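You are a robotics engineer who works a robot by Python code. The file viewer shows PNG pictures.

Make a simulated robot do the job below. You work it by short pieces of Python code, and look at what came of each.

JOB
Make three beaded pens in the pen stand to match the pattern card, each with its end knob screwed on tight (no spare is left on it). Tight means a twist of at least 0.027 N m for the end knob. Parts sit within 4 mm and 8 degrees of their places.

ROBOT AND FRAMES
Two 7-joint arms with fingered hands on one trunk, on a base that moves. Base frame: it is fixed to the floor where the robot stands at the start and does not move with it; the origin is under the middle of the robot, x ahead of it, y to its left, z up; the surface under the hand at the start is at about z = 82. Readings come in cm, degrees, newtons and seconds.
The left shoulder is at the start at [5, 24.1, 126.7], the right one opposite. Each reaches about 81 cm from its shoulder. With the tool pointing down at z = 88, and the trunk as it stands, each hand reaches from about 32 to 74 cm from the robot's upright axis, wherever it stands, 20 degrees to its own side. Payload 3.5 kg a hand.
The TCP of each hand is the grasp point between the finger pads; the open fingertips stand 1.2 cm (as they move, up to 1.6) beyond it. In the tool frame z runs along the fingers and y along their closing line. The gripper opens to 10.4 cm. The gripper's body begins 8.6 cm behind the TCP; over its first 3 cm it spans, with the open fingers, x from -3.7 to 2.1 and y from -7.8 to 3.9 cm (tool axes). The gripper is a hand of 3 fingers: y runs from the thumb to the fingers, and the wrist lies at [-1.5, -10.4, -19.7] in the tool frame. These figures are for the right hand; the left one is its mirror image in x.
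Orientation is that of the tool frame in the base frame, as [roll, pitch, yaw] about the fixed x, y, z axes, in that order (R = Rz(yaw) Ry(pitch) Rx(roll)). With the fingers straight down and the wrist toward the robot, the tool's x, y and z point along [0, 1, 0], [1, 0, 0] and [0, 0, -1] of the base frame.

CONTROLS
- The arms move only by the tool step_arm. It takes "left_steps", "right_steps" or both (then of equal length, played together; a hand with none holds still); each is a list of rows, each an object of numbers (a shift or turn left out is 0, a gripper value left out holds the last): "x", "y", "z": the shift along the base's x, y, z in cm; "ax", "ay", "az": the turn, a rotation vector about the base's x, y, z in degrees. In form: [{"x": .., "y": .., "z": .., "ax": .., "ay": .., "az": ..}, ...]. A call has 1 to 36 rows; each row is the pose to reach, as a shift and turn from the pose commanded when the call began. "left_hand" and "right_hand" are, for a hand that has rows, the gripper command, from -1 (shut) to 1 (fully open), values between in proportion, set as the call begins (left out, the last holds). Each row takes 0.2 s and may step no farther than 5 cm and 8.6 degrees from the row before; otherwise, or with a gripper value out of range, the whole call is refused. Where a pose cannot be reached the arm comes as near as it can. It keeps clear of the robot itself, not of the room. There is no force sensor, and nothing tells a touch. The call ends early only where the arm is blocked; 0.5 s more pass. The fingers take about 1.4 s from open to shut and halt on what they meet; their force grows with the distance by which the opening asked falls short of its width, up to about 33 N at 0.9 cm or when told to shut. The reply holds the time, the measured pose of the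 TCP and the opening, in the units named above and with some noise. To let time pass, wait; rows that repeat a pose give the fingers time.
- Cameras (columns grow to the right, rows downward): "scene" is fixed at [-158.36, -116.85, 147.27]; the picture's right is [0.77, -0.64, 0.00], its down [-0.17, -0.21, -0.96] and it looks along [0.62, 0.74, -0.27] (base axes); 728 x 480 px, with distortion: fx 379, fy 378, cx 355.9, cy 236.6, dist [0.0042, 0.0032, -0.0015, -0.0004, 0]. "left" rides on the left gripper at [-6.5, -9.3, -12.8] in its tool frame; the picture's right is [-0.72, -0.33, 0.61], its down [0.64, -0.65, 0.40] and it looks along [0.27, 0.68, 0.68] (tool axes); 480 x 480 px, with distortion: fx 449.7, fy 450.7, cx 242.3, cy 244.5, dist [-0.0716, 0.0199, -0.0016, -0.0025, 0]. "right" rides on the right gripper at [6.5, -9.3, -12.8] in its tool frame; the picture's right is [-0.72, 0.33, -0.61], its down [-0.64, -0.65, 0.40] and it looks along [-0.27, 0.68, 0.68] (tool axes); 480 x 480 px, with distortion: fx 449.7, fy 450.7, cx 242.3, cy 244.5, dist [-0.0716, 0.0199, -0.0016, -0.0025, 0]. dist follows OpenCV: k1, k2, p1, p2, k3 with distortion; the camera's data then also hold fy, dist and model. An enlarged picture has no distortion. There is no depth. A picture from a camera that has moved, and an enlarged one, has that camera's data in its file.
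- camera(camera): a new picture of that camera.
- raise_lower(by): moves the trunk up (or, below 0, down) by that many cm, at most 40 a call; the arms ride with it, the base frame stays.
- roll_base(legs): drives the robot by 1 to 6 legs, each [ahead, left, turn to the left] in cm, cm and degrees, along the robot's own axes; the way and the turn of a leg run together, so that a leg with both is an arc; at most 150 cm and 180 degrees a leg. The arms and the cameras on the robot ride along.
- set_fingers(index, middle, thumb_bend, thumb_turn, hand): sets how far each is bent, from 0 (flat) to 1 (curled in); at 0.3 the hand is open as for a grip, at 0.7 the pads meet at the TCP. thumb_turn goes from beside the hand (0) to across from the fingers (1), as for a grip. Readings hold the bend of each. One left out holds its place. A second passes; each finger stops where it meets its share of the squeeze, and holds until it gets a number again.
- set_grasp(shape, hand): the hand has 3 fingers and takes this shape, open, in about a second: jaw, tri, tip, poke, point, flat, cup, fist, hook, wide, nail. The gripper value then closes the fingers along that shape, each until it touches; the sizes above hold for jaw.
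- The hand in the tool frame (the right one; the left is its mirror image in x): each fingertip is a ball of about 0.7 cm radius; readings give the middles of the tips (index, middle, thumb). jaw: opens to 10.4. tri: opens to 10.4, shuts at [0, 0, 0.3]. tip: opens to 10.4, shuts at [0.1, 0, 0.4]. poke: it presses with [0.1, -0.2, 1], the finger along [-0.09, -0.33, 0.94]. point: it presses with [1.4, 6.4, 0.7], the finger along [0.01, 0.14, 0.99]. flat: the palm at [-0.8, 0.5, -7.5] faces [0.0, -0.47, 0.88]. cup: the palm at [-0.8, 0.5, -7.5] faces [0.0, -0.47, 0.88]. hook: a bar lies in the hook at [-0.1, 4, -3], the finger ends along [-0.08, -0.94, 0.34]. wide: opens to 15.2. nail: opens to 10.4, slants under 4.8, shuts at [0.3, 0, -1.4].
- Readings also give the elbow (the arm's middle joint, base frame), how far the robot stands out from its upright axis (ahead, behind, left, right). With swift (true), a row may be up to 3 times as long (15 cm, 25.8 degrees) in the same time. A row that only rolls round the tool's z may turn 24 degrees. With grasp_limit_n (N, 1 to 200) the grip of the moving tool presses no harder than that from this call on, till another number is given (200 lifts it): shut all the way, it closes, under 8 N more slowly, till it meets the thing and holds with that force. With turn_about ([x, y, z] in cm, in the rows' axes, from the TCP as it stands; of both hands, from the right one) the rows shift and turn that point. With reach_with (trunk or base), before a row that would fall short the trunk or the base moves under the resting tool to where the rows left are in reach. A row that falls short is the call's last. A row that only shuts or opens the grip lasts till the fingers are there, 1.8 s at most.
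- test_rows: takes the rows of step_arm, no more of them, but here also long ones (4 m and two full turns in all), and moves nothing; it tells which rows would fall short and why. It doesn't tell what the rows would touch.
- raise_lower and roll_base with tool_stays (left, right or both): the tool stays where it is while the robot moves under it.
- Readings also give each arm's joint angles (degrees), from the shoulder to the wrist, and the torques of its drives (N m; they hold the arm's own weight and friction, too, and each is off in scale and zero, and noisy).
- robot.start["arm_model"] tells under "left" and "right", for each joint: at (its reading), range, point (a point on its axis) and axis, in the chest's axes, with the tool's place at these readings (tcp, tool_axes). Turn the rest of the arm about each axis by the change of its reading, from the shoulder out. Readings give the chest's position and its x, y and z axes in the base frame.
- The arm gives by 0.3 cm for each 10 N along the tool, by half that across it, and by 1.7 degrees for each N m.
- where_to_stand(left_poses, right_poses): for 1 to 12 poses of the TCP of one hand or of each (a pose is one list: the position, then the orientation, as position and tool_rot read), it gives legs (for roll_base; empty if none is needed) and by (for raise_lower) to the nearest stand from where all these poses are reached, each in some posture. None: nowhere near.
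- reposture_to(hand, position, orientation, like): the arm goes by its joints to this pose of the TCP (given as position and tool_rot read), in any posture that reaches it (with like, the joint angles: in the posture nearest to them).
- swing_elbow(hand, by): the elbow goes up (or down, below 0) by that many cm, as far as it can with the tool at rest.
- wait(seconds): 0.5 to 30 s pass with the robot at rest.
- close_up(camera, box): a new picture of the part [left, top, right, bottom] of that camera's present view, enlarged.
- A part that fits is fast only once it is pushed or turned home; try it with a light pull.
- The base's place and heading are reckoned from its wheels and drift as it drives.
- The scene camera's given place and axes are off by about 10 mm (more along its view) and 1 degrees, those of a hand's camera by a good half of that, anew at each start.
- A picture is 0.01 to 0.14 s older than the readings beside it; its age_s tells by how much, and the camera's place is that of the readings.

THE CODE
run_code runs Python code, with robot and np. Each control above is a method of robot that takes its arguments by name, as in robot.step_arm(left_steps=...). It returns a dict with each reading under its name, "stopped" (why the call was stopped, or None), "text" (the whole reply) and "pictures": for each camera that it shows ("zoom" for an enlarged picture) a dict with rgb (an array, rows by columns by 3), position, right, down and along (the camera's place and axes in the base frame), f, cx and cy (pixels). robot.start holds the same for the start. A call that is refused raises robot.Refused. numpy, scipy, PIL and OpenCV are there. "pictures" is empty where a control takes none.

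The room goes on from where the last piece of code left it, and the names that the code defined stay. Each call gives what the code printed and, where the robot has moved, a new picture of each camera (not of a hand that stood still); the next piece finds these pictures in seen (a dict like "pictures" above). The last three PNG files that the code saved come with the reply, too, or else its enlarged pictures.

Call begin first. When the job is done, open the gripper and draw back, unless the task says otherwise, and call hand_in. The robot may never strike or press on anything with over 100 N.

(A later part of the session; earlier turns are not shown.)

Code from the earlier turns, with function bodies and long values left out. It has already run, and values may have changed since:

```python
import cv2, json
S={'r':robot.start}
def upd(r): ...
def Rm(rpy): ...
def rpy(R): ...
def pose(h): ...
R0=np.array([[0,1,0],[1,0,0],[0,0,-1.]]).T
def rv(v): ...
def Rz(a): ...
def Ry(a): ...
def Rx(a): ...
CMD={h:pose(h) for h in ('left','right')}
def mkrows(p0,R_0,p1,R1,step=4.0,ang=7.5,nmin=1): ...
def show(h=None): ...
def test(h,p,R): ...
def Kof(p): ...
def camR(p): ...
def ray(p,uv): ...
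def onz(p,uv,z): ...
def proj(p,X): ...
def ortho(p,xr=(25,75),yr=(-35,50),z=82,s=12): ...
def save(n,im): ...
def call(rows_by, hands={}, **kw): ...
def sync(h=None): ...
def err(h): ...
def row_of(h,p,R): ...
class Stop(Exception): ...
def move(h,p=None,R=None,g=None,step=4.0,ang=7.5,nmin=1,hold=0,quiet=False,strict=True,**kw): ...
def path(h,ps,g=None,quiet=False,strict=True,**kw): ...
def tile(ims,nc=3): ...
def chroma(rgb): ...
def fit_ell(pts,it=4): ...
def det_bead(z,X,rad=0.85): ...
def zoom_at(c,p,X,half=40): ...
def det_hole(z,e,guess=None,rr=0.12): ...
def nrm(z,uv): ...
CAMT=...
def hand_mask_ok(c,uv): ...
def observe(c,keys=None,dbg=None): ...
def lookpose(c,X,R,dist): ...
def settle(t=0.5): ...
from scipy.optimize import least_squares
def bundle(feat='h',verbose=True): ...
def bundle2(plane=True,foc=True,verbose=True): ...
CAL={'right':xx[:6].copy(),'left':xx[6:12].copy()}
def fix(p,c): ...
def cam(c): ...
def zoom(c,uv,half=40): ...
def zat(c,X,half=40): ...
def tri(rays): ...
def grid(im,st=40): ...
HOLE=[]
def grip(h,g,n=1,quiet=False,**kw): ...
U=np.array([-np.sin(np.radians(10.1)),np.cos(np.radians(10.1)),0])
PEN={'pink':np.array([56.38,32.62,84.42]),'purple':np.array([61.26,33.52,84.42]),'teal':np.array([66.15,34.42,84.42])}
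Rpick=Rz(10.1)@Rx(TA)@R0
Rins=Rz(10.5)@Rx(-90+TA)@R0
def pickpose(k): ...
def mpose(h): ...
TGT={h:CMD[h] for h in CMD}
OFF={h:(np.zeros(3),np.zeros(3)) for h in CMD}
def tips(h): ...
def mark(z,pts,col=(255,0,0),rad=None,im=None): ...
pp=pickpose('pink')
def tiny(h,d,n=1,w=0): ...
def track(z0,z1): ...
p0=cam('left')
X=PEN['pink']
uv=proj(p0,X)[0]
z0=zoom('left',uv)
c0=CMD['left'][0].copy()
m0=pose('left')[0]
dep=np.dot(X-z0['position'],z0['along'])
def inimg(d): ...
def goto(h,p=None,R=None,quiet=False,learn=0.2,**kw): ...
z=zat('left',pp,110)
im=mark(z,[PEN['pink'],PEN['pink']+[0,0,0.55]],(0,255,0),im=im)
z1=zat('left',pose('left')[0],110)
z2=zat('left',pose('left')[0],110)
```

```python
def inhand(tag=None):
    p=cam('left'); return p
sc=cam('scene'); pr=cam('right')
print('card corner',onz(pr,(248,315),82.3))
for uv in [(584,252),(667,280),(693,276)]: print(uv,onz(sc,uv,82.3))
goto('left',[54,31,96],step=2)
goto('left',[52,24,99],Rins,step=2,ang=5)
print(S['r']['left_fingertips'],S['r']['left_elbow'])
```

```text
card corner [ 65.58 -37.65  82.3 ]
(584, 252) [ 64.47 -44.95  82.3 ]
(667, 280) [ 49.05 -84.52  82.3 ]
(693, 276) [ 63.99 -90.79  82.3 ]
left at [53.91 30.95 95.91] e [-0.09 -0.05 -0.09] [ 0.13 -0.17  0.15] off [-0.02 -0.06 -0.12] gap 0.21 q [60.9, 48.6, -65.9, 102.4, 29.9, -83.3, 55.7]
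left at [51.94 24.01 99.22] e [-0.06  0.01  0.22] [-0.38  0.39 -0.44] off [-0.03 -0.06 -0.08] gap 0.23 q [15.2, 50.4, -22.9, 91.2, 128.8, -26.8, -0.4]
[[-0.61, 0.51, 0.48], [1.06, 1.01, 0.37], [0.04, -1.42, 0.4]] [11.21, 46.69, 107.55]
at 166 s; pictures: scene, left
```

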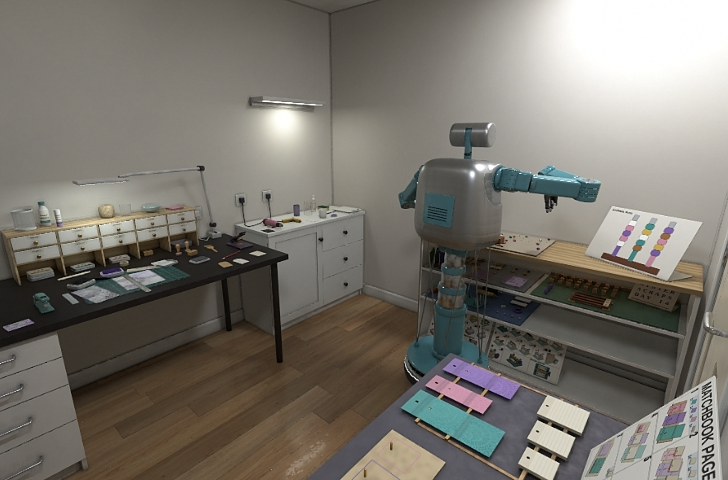

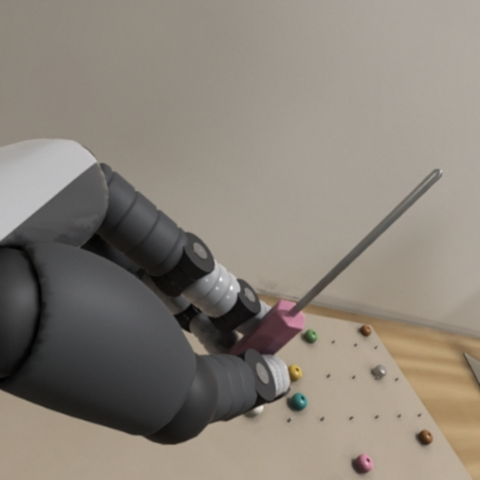

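```python
def camtool(c):
    p=robot.start['pictures'][c]; r=robot.start
    pt=np.array(r[c+'_position']); Rt=Rm(r[c+'_tool_rot'])
    t=CAMT[c][0]; Rc=Rt.T@camR(p)
    return t+Rc@CAL[c][:3], Rc@rv(CAL[c][3:])
CT={c:camtool(c) for c in ('left','right')}
def viewpose(c,X,R,dist,uv=(170,200)):
    t,Rc=CT[c]; d=np.array([(uv[0]-242.3)/449.7,(uv[1]-244.5)/450.7,1]); d=R@Rc@d/np.linalg.norm(d)
    cp=np.array(X)-d*dist
    return cp-R@t, cp, d
def wrist(h,p,R): return p+R@np.array([-1.5 if h=='right' else 1.5,-10.4,-19.7])
for hd,r in [(10,60),(20,60),(30,60),(20,45),(30,45),(40,45),(20,75)]:
    R=Rz(hd)@Rx(r)@R0
    p,cp,d=viewpose('right',HOLE[2]+[0,0,4],R,30)
    print(hd,r,p,'cam',cp,'head',np.degrees(np.arctan2(d[1],d[0])).round(),'dep',np.degrees(np.arcsin(-d[2])).round(),'wrist',wrist('right',p,R),test('right',p,R).split('\n')[0][:90])
```

```text
10 60 [37.23 -7.23 92.01] cam [ 28.59 -17.04 104.24] head 51.0 dep 26.0 wrist [ 30.08 -26.57 100.56] every row is in reach
20 60 [39.3  -8.51 92.01] cam [ 32.5  -19.68 104.24] head 61.0 dep 26.0 wrist [ 35.62 -28.8  100.56] every row is in reach
30 60 [41.56 -9.41 92.01] cam [ 36.8  -21.59 104.24] head 71.0 dep 26.0 wrist [ 41.45 -30.03 100.56] every row is in reach
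20 45 [39.11 -8.   94.45] cam [ 31.13 -15.93 108.38] head 54.0 dep 35.0 wrist [ 34.47 -25.64 107.32] every row is in reach
30 45 [41.28 -8.94 94.45] cam [ 34.8  -18.14 108.38] head 64.0 dep 35.0 wrist [ 39.77 -27.12 107.32] every row is in reach
40 45 [43.59 -9.49 94.45] cam [ 38.8  -19.67 108.38] head 74.0 dep 35.0 wrist [ 45.25 -27.66 107.32] every row is in reach
20 75 [39.26 -8.41 89.51] cam [ 33.45 -22.29  99.21] head 65.0 dep 16.0 wrist [ 36.13 -30.21  93.15] every row is in reach
at 166 s; pictures: scene
```

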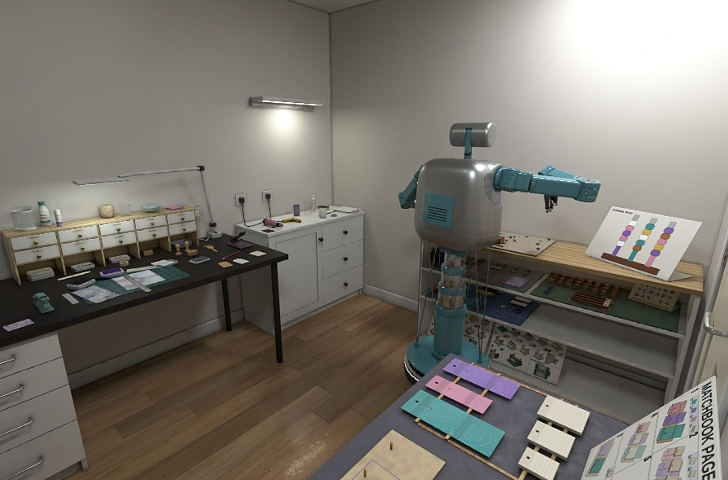

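```python
Rw=Rz(20)@Rx(60)@R0
pw,cp,d=viewpose('right',HOLE[2]+[0,0,4],Rw,30)
goto('right',pw+[0,-3,8],Rw); goto('right',pw)
goto('left',HOLE[2]+[0,0,9],step=2); settle()
pr=cam('right'); pl=cam('left')
zr=zoom('right',proj(pr,HOLE[2]+[0,0,9])[0],150)
save('a.png',cv2.resize(grid(zr['rgb']),(960,960)))
```

```text
right at [ 39.43 -11.57 100.  ] e [ 0.13 -0.06 -0.01] [ 0.36 -0.4  -0.27] off [-0.12  0.24  0.05] gap 1.4 q [45.6, 64.8, -67.8, 113.8, 121.7, -22.0, 5.0]
right at [39.22 -8.37 92.01] e [-0.08  0.14  0.  ] [ 0.36 -0.4  -0.27] off [-0.14  0.26  0.05] gap 1.4 q [36.0, 53.6, -66.2, 103.3, 120.6, -20.2, -5.3]
left at [45.77  4.   96.22] e [0.19 0.05 0.06] [-0.01  0.07 -0.19] off [ 0.   -0.05 -0.06] gap 0.1 q [36.9, 46.4, -73.8, 109.1, 131.5, 20.1, -1.2]
at 172 s; pictures: scene, right, left, a.png
```

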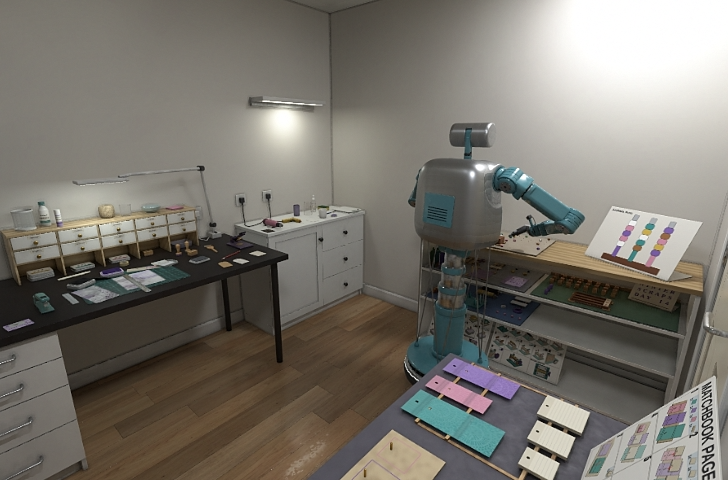

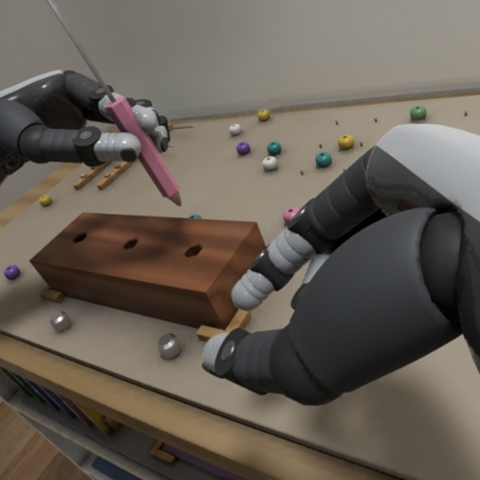

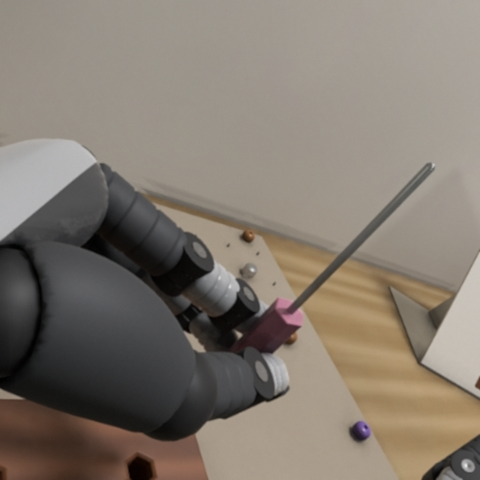

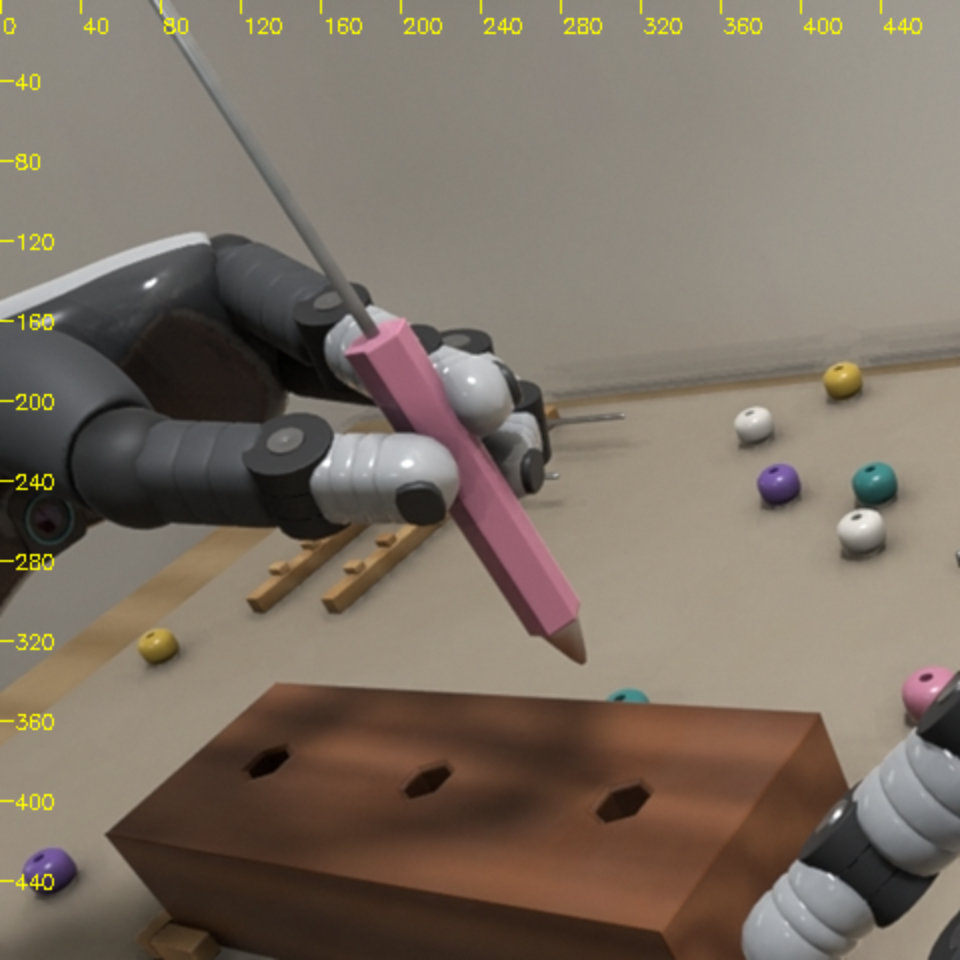

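```python
settle(2)
pr=cam('right'); pl=cam('left')
Z=[zoom('left',(290,312)),zoom('left',(430,168)),zoom('right',(117,102)),zoom('right',(173,196)),zoom('right',(193,250)),zoom('left',(141,440))]
save('a.png',tile([grid(z['rgb']) for z in Z]))
```

```text
at 174 s; pictures: scene, a.png
```

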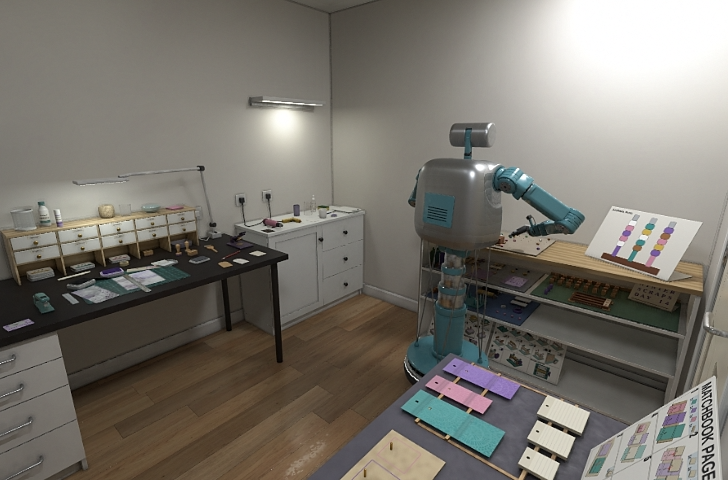

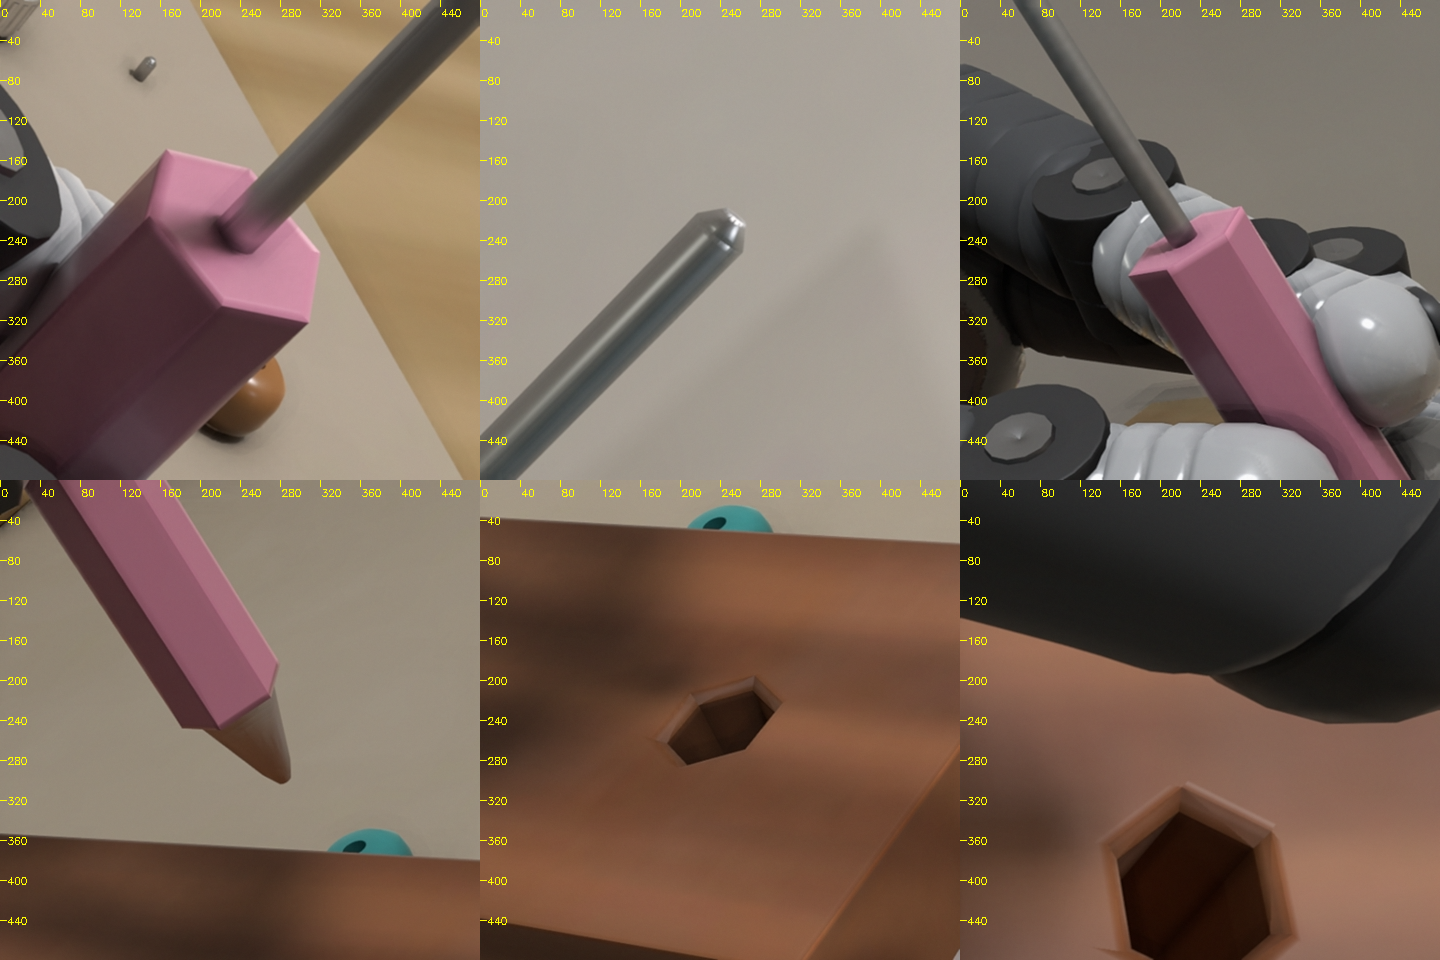

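```python
def hexpts(r,z,a0=0): a=np.radians(a0+60*np.arange(6)); return np.c_[r*np.cos(a),r*np.sin(a),np.full(6,z)]
def shifted(z,d): q=dict(z); q['position']=z['position']+d; return q
def fitpen(obs,holeobs,H,x0,verbose=True):
    # obs: (pic, kind, uv); holeobs: (pic, kind, uv)
    def model(x):
        R=rv([x[3],x[4],0])@Rz(x[5]); o=x[:3]
        return {'top':o+hexpts(x[12],0)@R.T,'bot':o+hexpts(x[12],-x[13])@R.T,'end':(o+R@[0,0,x[14]])[None],'tip':(o+R@[0,0,-x[15]])[None],'base':o[None],
                'hin':H+hexpts(0.69,0,10.5),'hout':H+hexpts(0.86,0.14,10.5)}
    def res(x):
        M=model(x); out=[]
        for z,k,uv in obs+holeobs:
            q=shifted(z,x[6:9] if z['cam']=='left' else x[9:12]); P=proj(q,M[k])
            out+=list((P[np.argmin(np.linalg.norm(P-uv,axis=1))]-uv)/3*2600/z['f'])
        out+=list(x[6:12]/0.1); out+=list((x[12:16]-PENDIM)/[0.02,0.08,0.08,0.08])
        return np.array(out)
    best=None
    for a in (0,20,40):
        s=least_squares(res,np.r_[x0,0,0,a,np.zeros(6),PENDIM],loss='soft_l1')
        if best is None or s.cost<best.cost: best=s
    x=best.x; M=model(x)
    if verbose: print('cost',best.cost,'base',x[:3],'tilt',x[3:5],'roll vs hole',(x[5]-10.5+30)%60-30,'camshift',x[6:12],'dims',x[12:],'tip',M['tip'][0],'tip-H',M['tip'][0]-H)
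    return x,M
PENDIM=np.array([0.635,6.8,6.35,7.85])
obs=[(Z[0],'top',v) for v in [(167,150),(250,170),(319,252),(308,322),(222,304),(149,217)]]+[(Z[1],'end',(255,217))]+[(Z[2],'top',v) for v in [(281,207),(267,238),(207,271),(169,275),(186,245)]]+[(Z[3],'bot',v) for v in [(278,183),(270,217),(219,248),(182,247)]]+[(Z[3],'tip',(286,300))]
ho=[(Z[4],'hin',v) for v in [(270,208),(219,224),(188,262)]]+[(Z[5],'hin',v) for v in [(222,332),(298,369),(310,452),(160,384)]]
xp,M=fitpen(obs,ho,HOLE[2],pose('left')[0]+[0,0,2.4])
print(TGT['left'][0])
save('a.png',tile([mark(shifted(z,xp[6:9] if z['cam']=='left' else xp[9:12]),np.vstack(list(M.values())),(0,255,0)) for z in Z]))
```

```text
cost 10.608978022732169 base [45.35  3.91 98.56] tilt [-1.79 -5.52] roll vs hole 25.32155779044188 camshift [ 0.21 -0.02  0.14  0.03  0.03  0.18] dims [0.63 6.6  6.5  7.84] tip [46.1   3.66 90.77] tip-H [ 0.53 -0.28  3.6 ]
[45.58  3.95 96.16]
at 174 s; pictures: a.png
```

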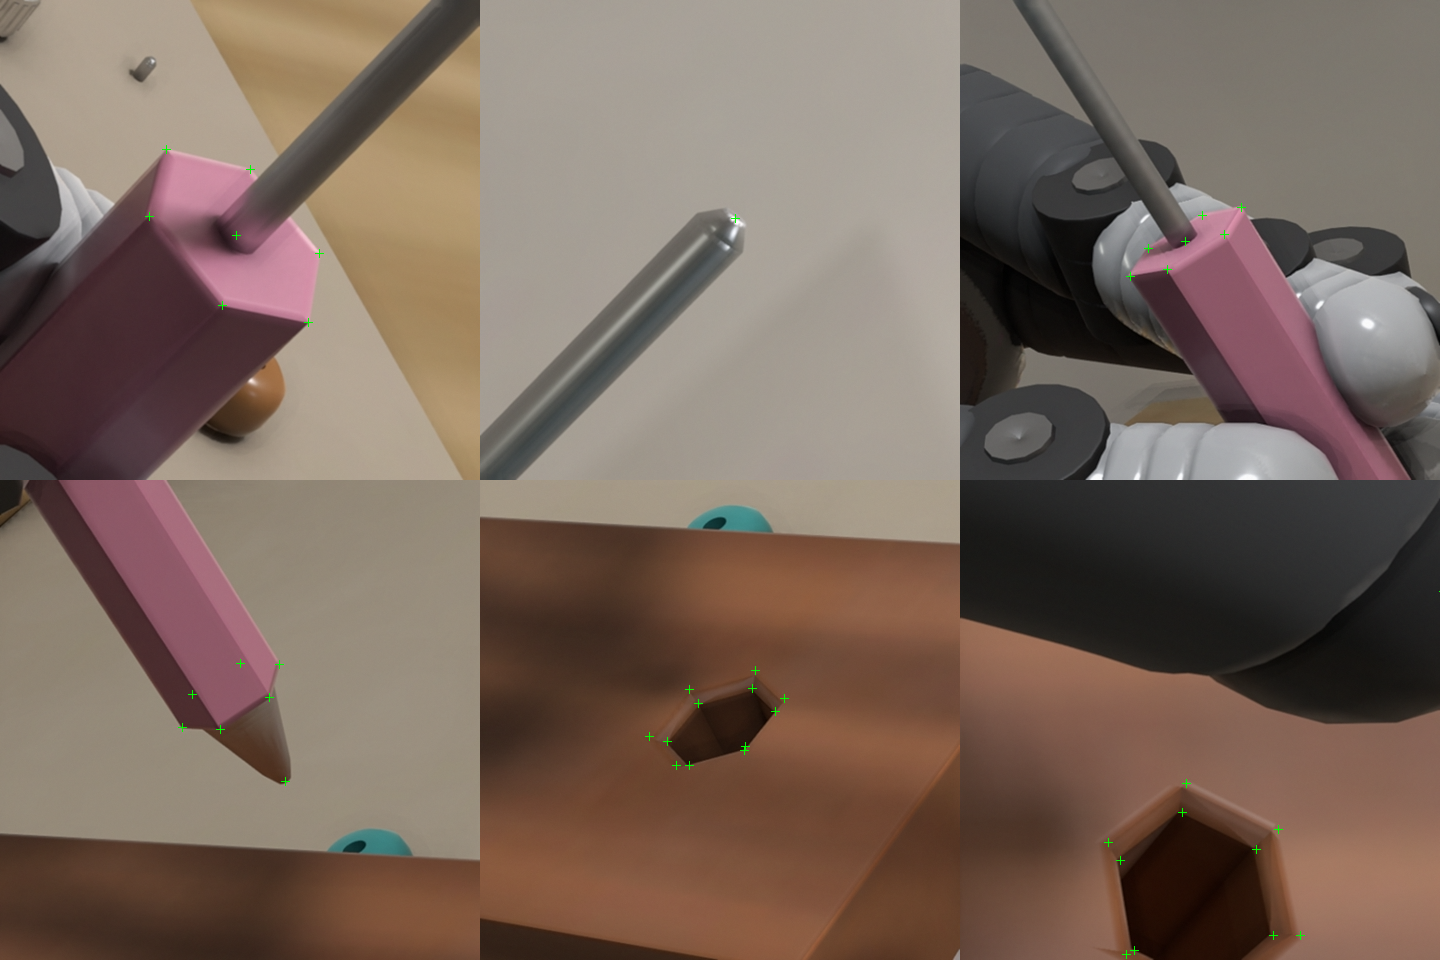

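```python
PENDIM=np.array([0.632,6.6,6.5,7.84])
def pen_align(xp,H,tipabove,yaw=None,**kw):
    roll=(xp[5]-10.5+30)%60-30
    if yaw is None: yaw=-roll
    dR=Rz(yaw)@rv([xp[3],xp[4],0]).T
    p,R=TGT['left']; base=xp[:3]
    nb=H+[0,0,tipabove+PENDIM[3]]
    return nb+dR@(p-base), dR@R
def penmodel(base,tilt=(0,0),roll=10.5):
    R=rv([tilt[0],tilt[1],0])@Rz(roll); o=np.array(base)
    return np.vstack([o+hexpts(PENDIM[0],0)@R.T,o+hexpts(PENDIM[0],-PENDIM[1])@R.T,o+R@[0,0,PENDIM[2]],o+R@[0,0,-PENDIM[3]]])
def penviews(H,tipabove):
    base=H+[0,0,tipabove+PENDIM[3]]
    pr=cam('right'); pl=cam('left')
    Z=[zoom('left',proj(pl,base)[0]),zoom('left',proj(pl,base+[0,0,6.5])[0]),zoom('right',proj(pr,base)[0]),zoom('right',proj(pr,H+[0,0,max(tipabove,0)*0.5+0.8])[0]),zoom('left',proj(pl,H+[0,0,0.3])[0]),zoom('right',proj(pr,base+[0,0,6.5])[0])]
    save('a.png',tile([grid(mark(z,np.vstack([penmodel(base),H+hexpts(0.69,0,10.5)]),(0,255,0))) for z in Z]))
    return Z
p,R=pen_align(xp,HOLE[2],3.0); print(p,test('left',p,R),test('left',p-[0,0,5.5],R))
goto('left',p,R,ang=4); goto('left',p-[0,0,2],step=1); settle(1)
Z=penviews(HOLE[2],1.0); print(S['r']['left_elbow'],wrist('left',*pose('left')))
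```

```text
[45.62  4.05 95.6 ] every row is in reach
left fingertips at the last pose, as now bent (base frame): [[45.9, 3.2, 95.9], [46.3, 3.8, 94.2], [44.1, 4.0, 95.6]] every row is in reach
left fingertips at the last pose, as now bent (base frame): [[45.9, 3.2, 90.4], [46.3, 3.8, 88.7], [44.1, 4.0, 90.1]]
left at [45.67  3.99 95.7 ] e [ 0.05 -0.06  0.1 ] [0.19 0.19 0.18] off [ 0.01 -0.06 -0.04] gap 0.1 q [43.7, 43.8, -67.8, 93.1, 131.7, -20.6, 0.6]
left at [45.5   4.12 93.6 ] e [-0.12  0.07  0.  ] [0.29 0.17 0.27] off [-0.01 -0.04 -0.04] gap 0.1 q [40.1, 41.3, -64.8, 89.1, 132.3, -22.8, -3.8]
[19.86, 41.97, 107.55] [40.64 25.27 98.87]
at 178 s; pictures: scene, left, a.png
```

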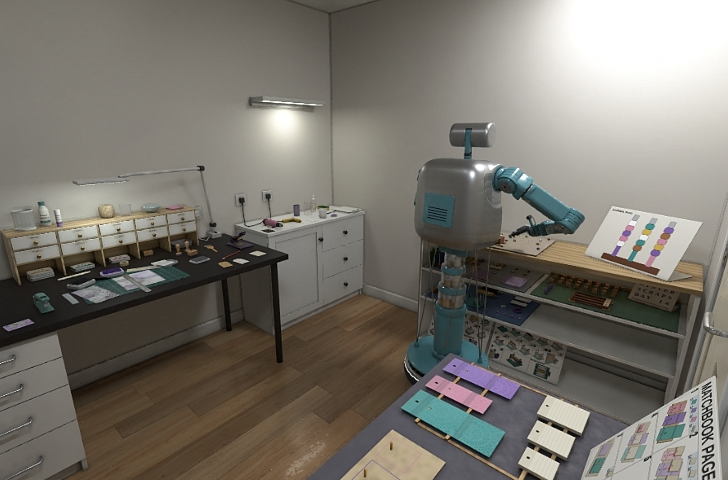

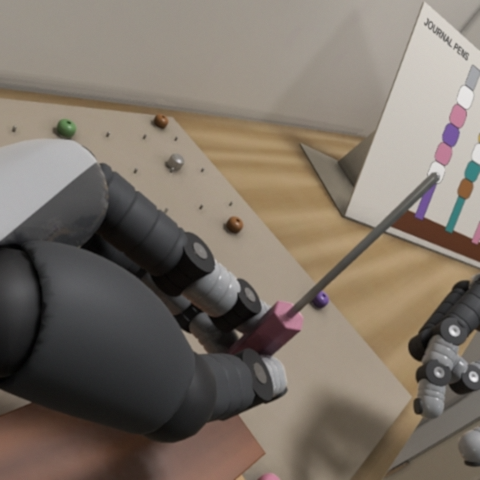

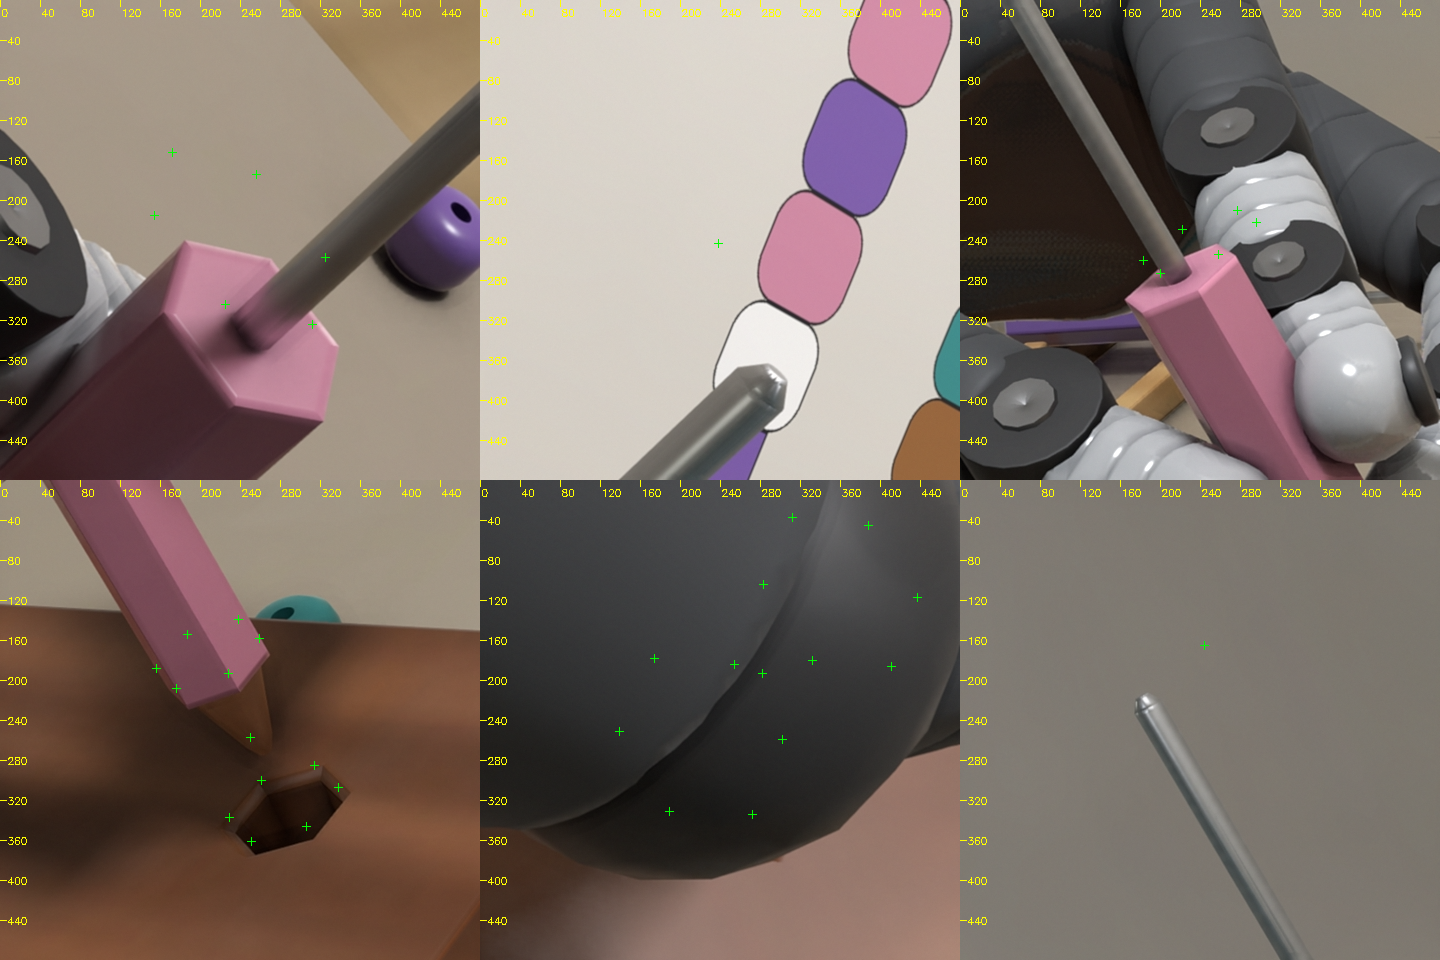

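```python
obs=[(Z[0],'top',v) for v in [(185,241),(272,261),(339,347),(323,421),(235,404),(165,313)]]+[(Z[1],'end',(295,379))]+[(Z[2],'top',v) for v in [(258,244),(276,255),(239,289),(182,310),(165,299)]]+[(Z[3],'bot',v) for v in [(270,175),(240,211),(189,227)]]+[(Z[3],'tip',(266,278)),(Z[5],'end',(181,215))]
ho=[(Z[3],'hin',v) for v in [(318,299),(267,314),(235,351)]]
xp,M=fitpen(obs,ho,HOLE[2],pose('left')[0]+[0,0,2.4])
p,R=pen_align(xp,HOLE[2],0.6); print(p-TGT['left'][0])
goto('left',p,R,ang=1.5,step=0.3); settle(1)
Z=penviews(HOLE[2],0.6)
```

```text
cost 4.745616652235368 base [45.24  4.   95.96] tilt [-1.84 -2.53] roll vs hole 0.30144092066338857 camshift [ 0.15 -0.02  0.17  0.06  0.08  0.13] dims [0.63 6.57 6.53 7.85] tip [45.59  3.75 88.12] tip-H [ 0.01 -0.19  0.95]
[ 0.23  0.02 -0.37]
left at [45.92  4.11 93.22] e [ 0.07  0.05 -0.01] [-0.29  0.1  -0.44] off [-0.01 -0.04 -0.04] gap 0.15 q [43.4, 41.4, -68.1, 88.1, 131.1, -23.7, 0.5]
at 180 s; pictures: scene, a.png
```

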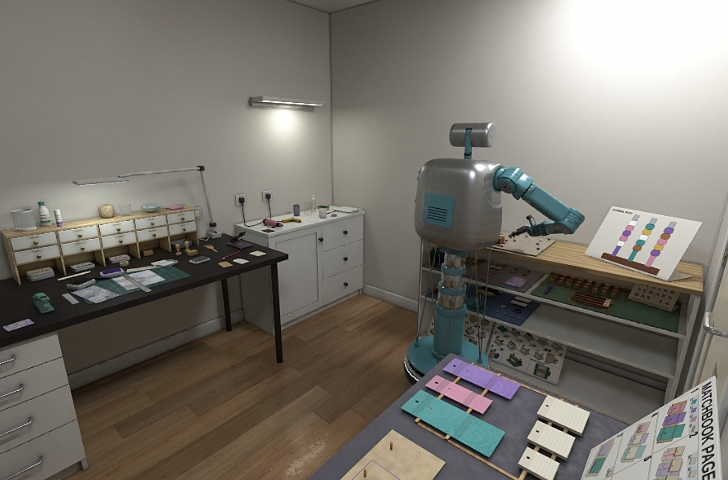

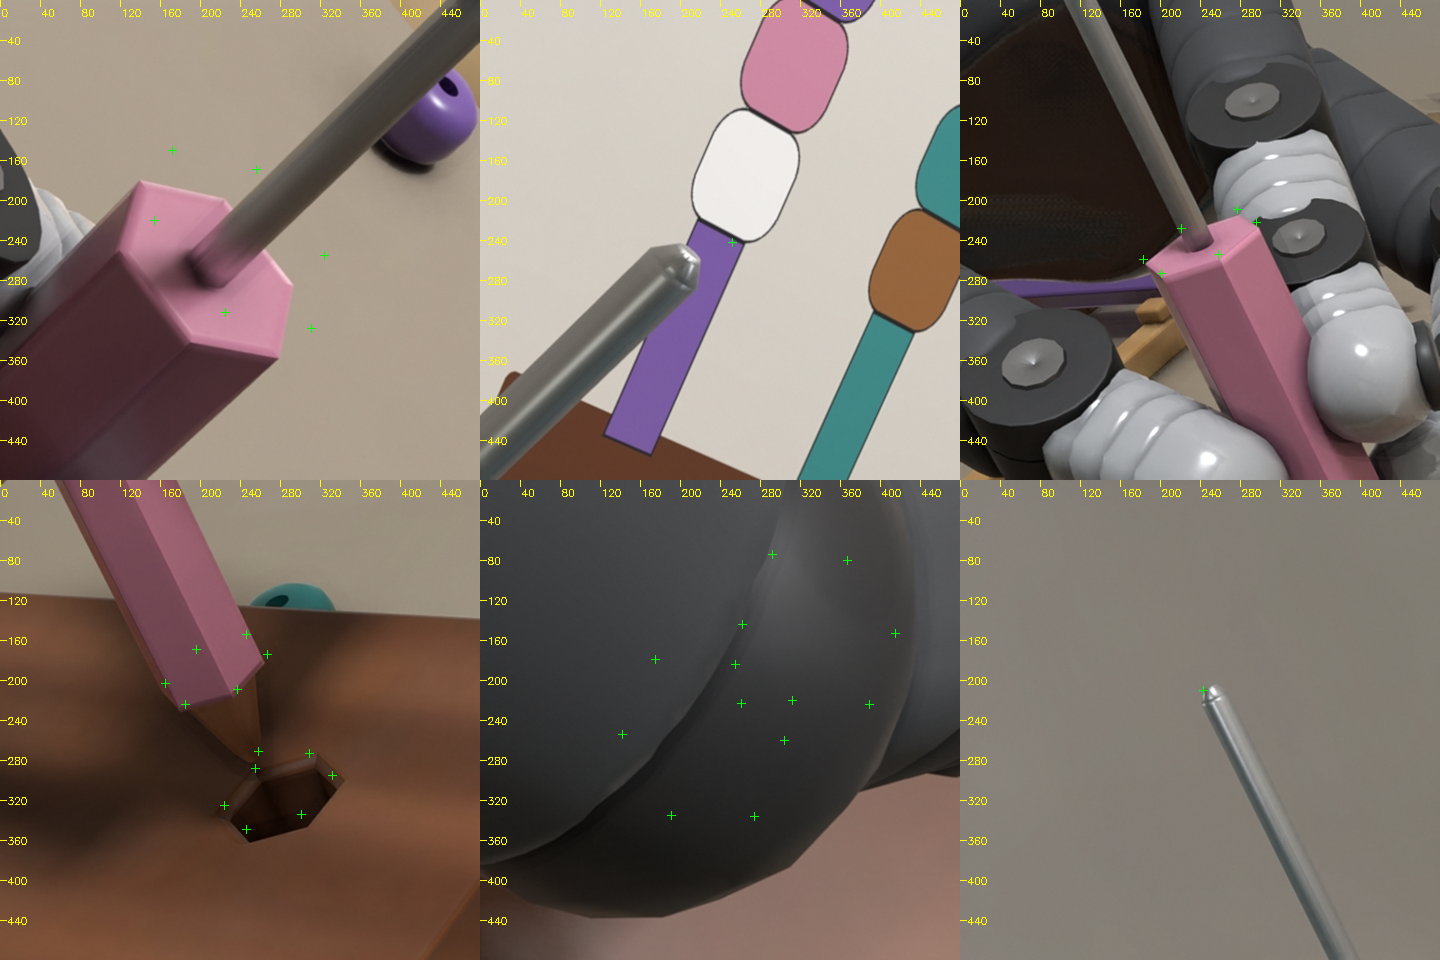

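```python
p=TGT['left'][0]+[0.03,-0.03,0]
goto('left',p-[0,0,1.4],step=0.3,learn=0); settle()
za=zat('right',HOLE[2]+[0,0,0.6])
goto('left',p-[0,0,2.4],step=0.2,learn=0); settle()
zb=zat('right',HOLE[2]+[0,0,0.6]); zc=zat('right',HOLE[2]+[0,0,4],90)
print(S['r']['left_fingertips'],S['r']['left_joint torques'])
save('a.png',tile([za['rgb'],zb['rgb'],zc['rgb']]))
```

```text
left at [45.81  4.02 91.7 ] e [-0.07 -0.01 -0.13] [-0.29  0.1  -0.44] off [-0.01 -0.04 -0.04] gap 0.15 q [41.2, 39.4, -66.1, 84.9, 131.6, -25.3, -2.6]
left at [45.94  4.02 90.89] e [ 0.06 -0.01  0.06] [-0.3   0.16 -0.23] off [-0.01 -0.04 -0.04] gap 0.23 q [40.0, 38.4, -65.0, 83.0, 131.9, -26.3, -4.4]
[[-0.59, 0.56, 0.45], [1.19, 1.01, 0.3], [0.05, -1.45, 0.22]] [10.39, 2.37, 4.27, 4.21, 0.23, 0.05, -0.03]
at 184 s; pictures: scene, left, a.png
```

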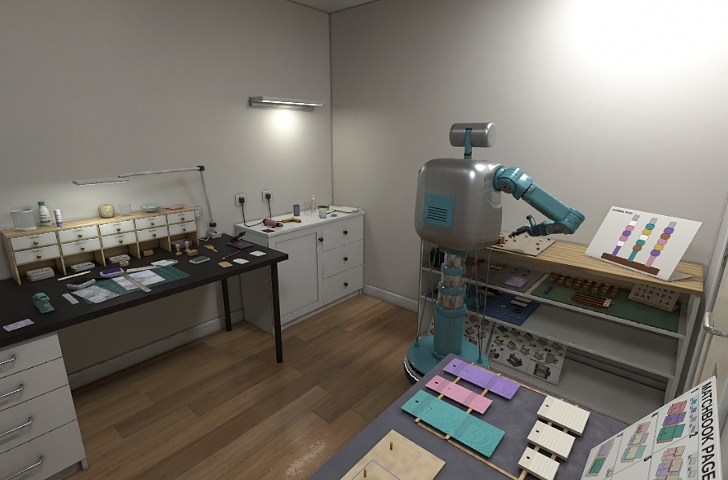

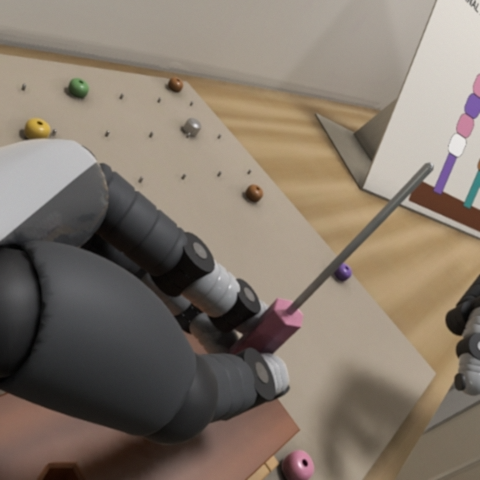

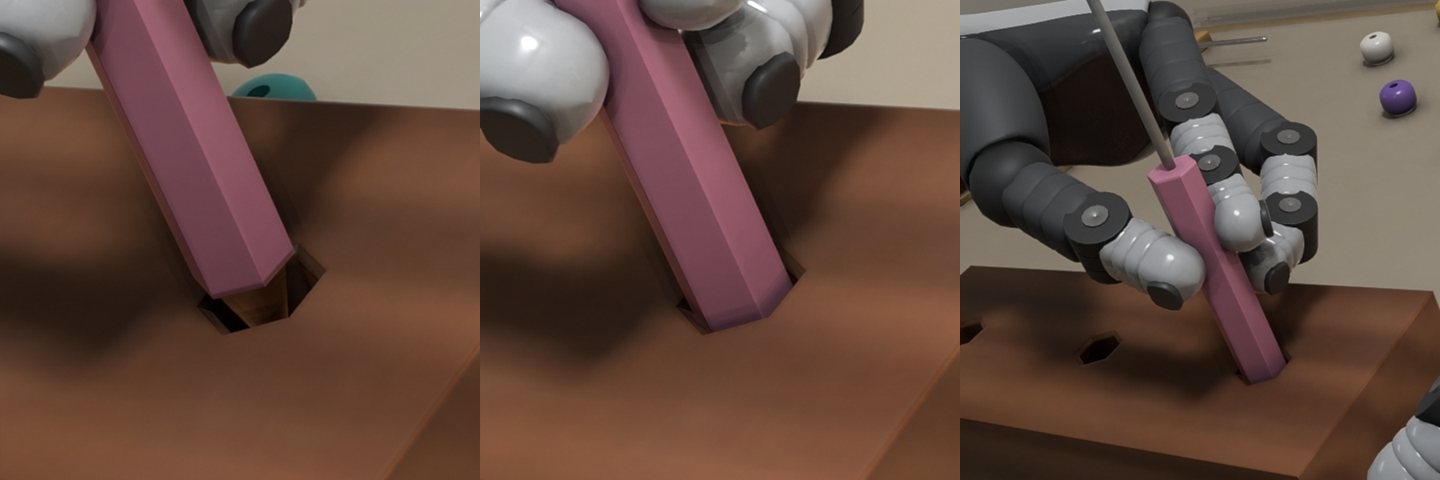

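```python
goto('left',TGT['left'][0]-[0,0,1.05],step=0.2,learn=0); settle()
za=zat('right',HOLE[2]+[0,0,4],90)
grip('left',-0.45); settle()
zb=zat('right',HOLE[2]+[0,0,4],90)
save('a.png',tile([za['rgb'],zb['rgb']],2))
```

```text
left at [45.95  3.92 89.83] e [ 0.07 -0.11  0.05] [-0.27 -0.07 -0.37] off [-0.01 -0.04 -0.04] gap 0.22 q [38.5, 36.9, -63.6, 80.8, 132.2, -27.4, -6.6]
left -0.45 gap 2.73 [[-0.52, 2.26, 0.39], [1.1, 2.09, 0.38], [-0.09, -2.23, 0.26]] [0.58, 0.59, 0.59, 1.0]
at 188 s; pictures: scene, left, a.png
```

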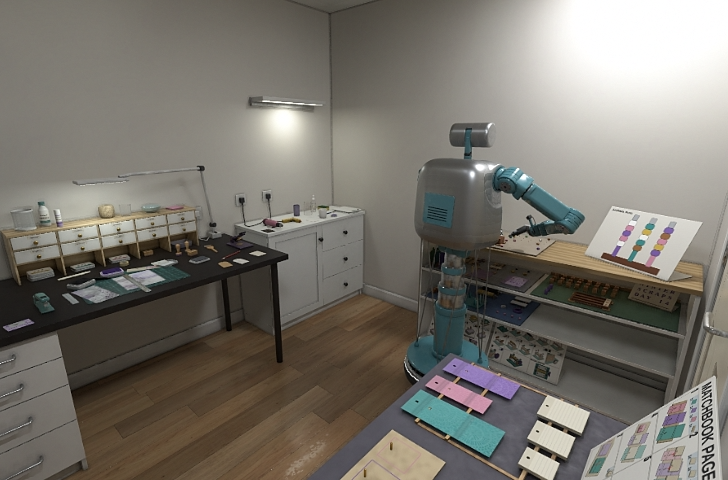

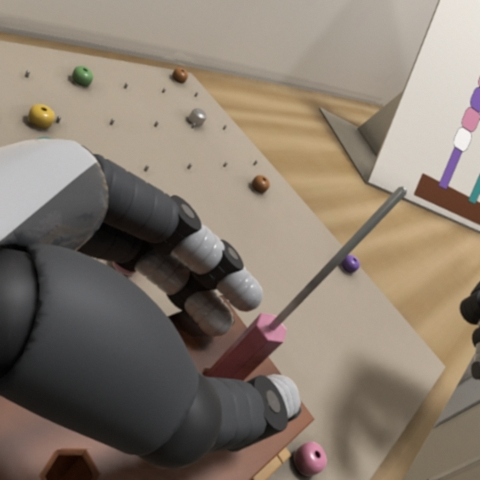

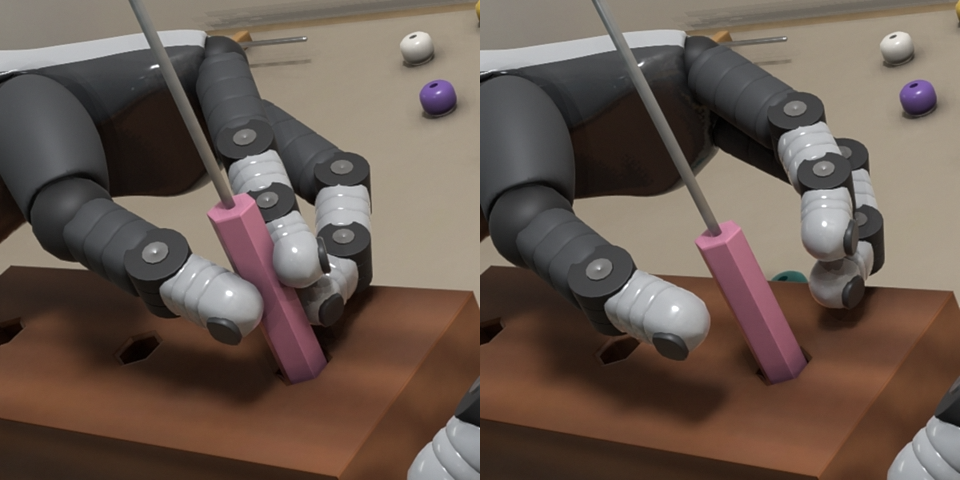

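```python
def backoff(h,d=5,up=3):
    p,R=TGT[h]; a=R[:,2].copy(); a[2]=0; a/=np.linalg.norm(a)
    goto(h,p+[0,0,0.8],step=0.8,quiet=True); goto(h,p-a*d+[0,0,up],step=1.5)
backoff('left',6,4)
goto('left',[50,24,100],Rins)
TA=10
Rpick=Rz(10.1)@Rx(TA)@R0; Rins=Rz(10.5)@Rx(-90+TA)@R0
def pickpose(k):
    idx=Rpick@np.array([-0.58,0,0.42]); mid=Rpick@np.array([1.13,0,0.42])
    p=PEN[k]+U*(1.9-idx@U); p[2]=PEN[k][2]+0.08-mid[2]
    return p
pp=pickpose('teal'); grip('left',-0.35)
goto('left',[58,34,98],Rpick); goto('left',pp+[0,0,7]); goto('left',pp+[0,0,2.2],step=1.5); settle()
z=zat('left',pp+[0,0,1.2],110)
im=mark(z,tips('left'),rad=0.7); im=mark(z,[PEN['teal'],PEN['teal']+[0,0,0.55],PEN['teal']+[0,0,0.55]+U*3],(0,255,0),im=im)
save('a.png',cv2.resize(im,(960,960)))
```

```text
left at [47.73  9.76 93.84] e [0.05 0.   0.06] [-0.17 -0.02 -0.27] off [-0.02 -0.01 -0.04] gap 2.77 q [42.1, 44.6, -61.6, 82.5, 135.9, -33.8, -4.9]
left at [50.22 23.91 99.99] e [ 0.22 -0.09 -0.01] [0.07 0.16 0.02] off [ 0.02 -0.03 -0.04] gap 2.77 q [14.1, 57.8, -28.5, 97.4, 142.0, -19.8, -8.6]
left -0.35 gap 3.2 [[-0.57, 2.32, 0.42], [1.12, 2.42, 0.37], [-0.04, -2.45, 0.29]] [0.57, 0.57, 0.58, 1.0]
left at [57.98 34.07 98.11] e [-0.02  0.07  0.11] [ 0.03 -0.19  0.17] off [ 0.02 -0.02 -0.02] gap 3.23 q [80.6, 52.0, -86.9, 92.2, 44.1, -67.8, 57.3]
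left at [65.53 36.73 91.7 ] e [-0.2  -0.05 -0.02] [-0.08 -0.11  0.08] off [-0.02 -0.03 -0.02] gap 3.23 q [76.0, 37.0, -85.9, 57.2, 48.1, -51.3, 43.0]
left at [65.7  36.85 86.79] e [-0.03  0.07 -0.13] [-0.26 -0.25 -0.03] off [-0.03 -0.01 -0.05] gap 3.23 q [72.4, 32.2, -88.3, 47.6, 48.3, -43.9, 42.9]
at 198 s; pictures: scene, left, a.png
```

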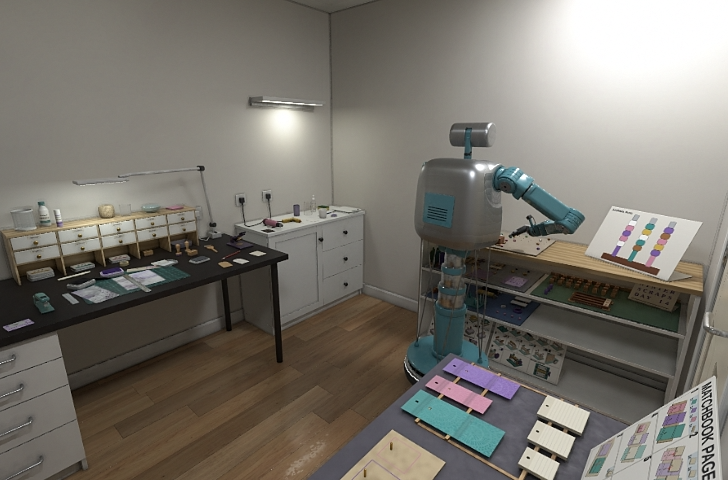

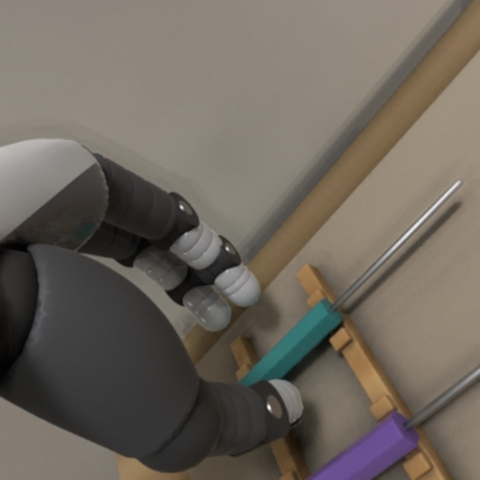

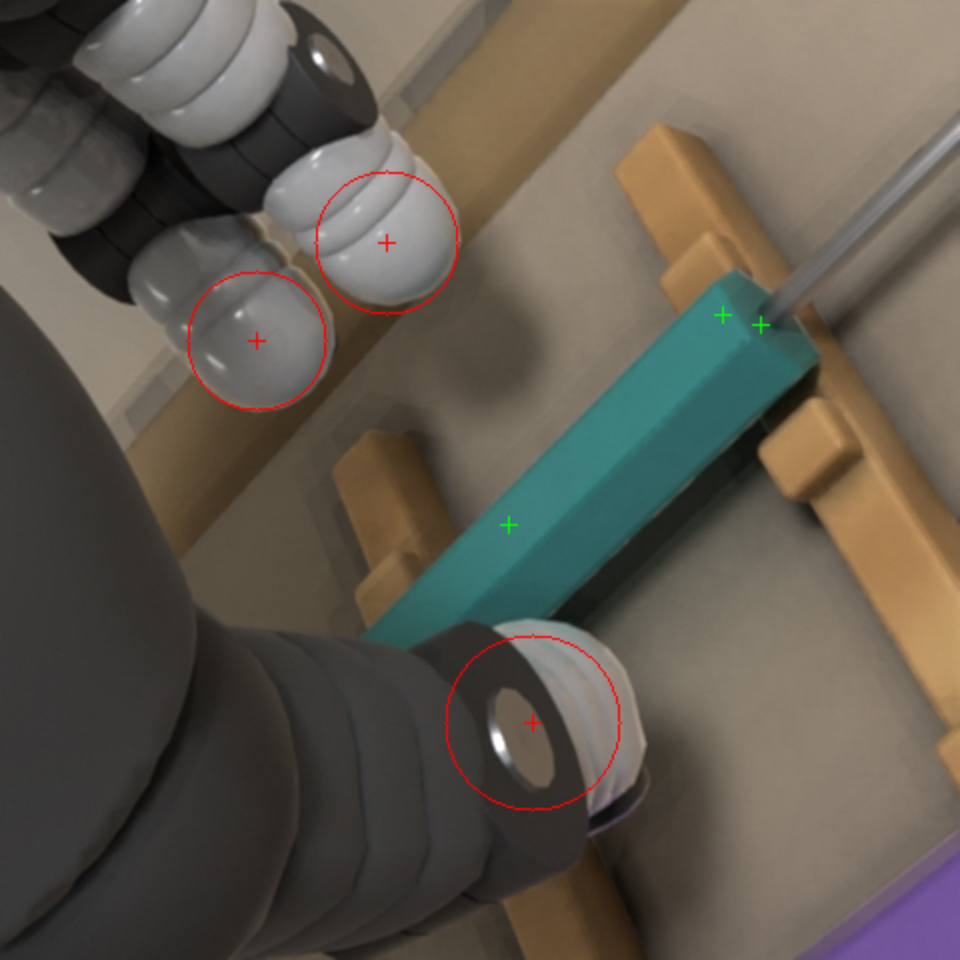

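```python
def pen_grab(pp):
    goto('left',pp+[0,0,0.8],step=0.7,quiet=True); goto('left',pp,step=0.4)
    grip('left',-1,n=3,grasp_limit_n=8); settle(0.6)
    z1=zat('left',pose('left')[0],110)
    goto('left',pp+[0,0,1.5],step=0.4,quiet=True); goto('left',pp+[0,0,4],step=1)
    z2=zat('left',pose('left')[0],110)
    print(S['r']['left_fingertips'])
    save('a.png',cv2.resize(np.hstack([z1['rgb'],z2['rgb']]),(1440,720)))
pen_grab(pp)
```

```text
left at [65.68 36.78 84.64] e [-0.05 -0.   -0.08] [-0.16 -0.23 -0.03] off [-0.02 -0.02 -0.06] gap 3.23 q [70.2, 29.4, -87.9, 42.1, 48.2, -40.6, 41.8]
left -1 gap 0.85 [[-0.55, 1.0, 0.39], [1.12, 1.11, 0.33], [-0.01, -1.36, 0.34]] [0.68, 0.67, 0.66, 1.0]
left at [65.58 36.75 88.65] e [-0.15 -0.03 -0.07] [ 0.26  0.25 -0.06] off [-0.05 -0.02 -0.08] gap 0.79 q [73.6, 33.8, -86.8, 51.1, 47.7, -47.3, 42.6]
[[-0.55, 1.0, 0.39], [1.09, 1.01, 0.42], [-0.01, -1.26, 0.25]]
at 204 s; pictures: scene, left, a.png
```

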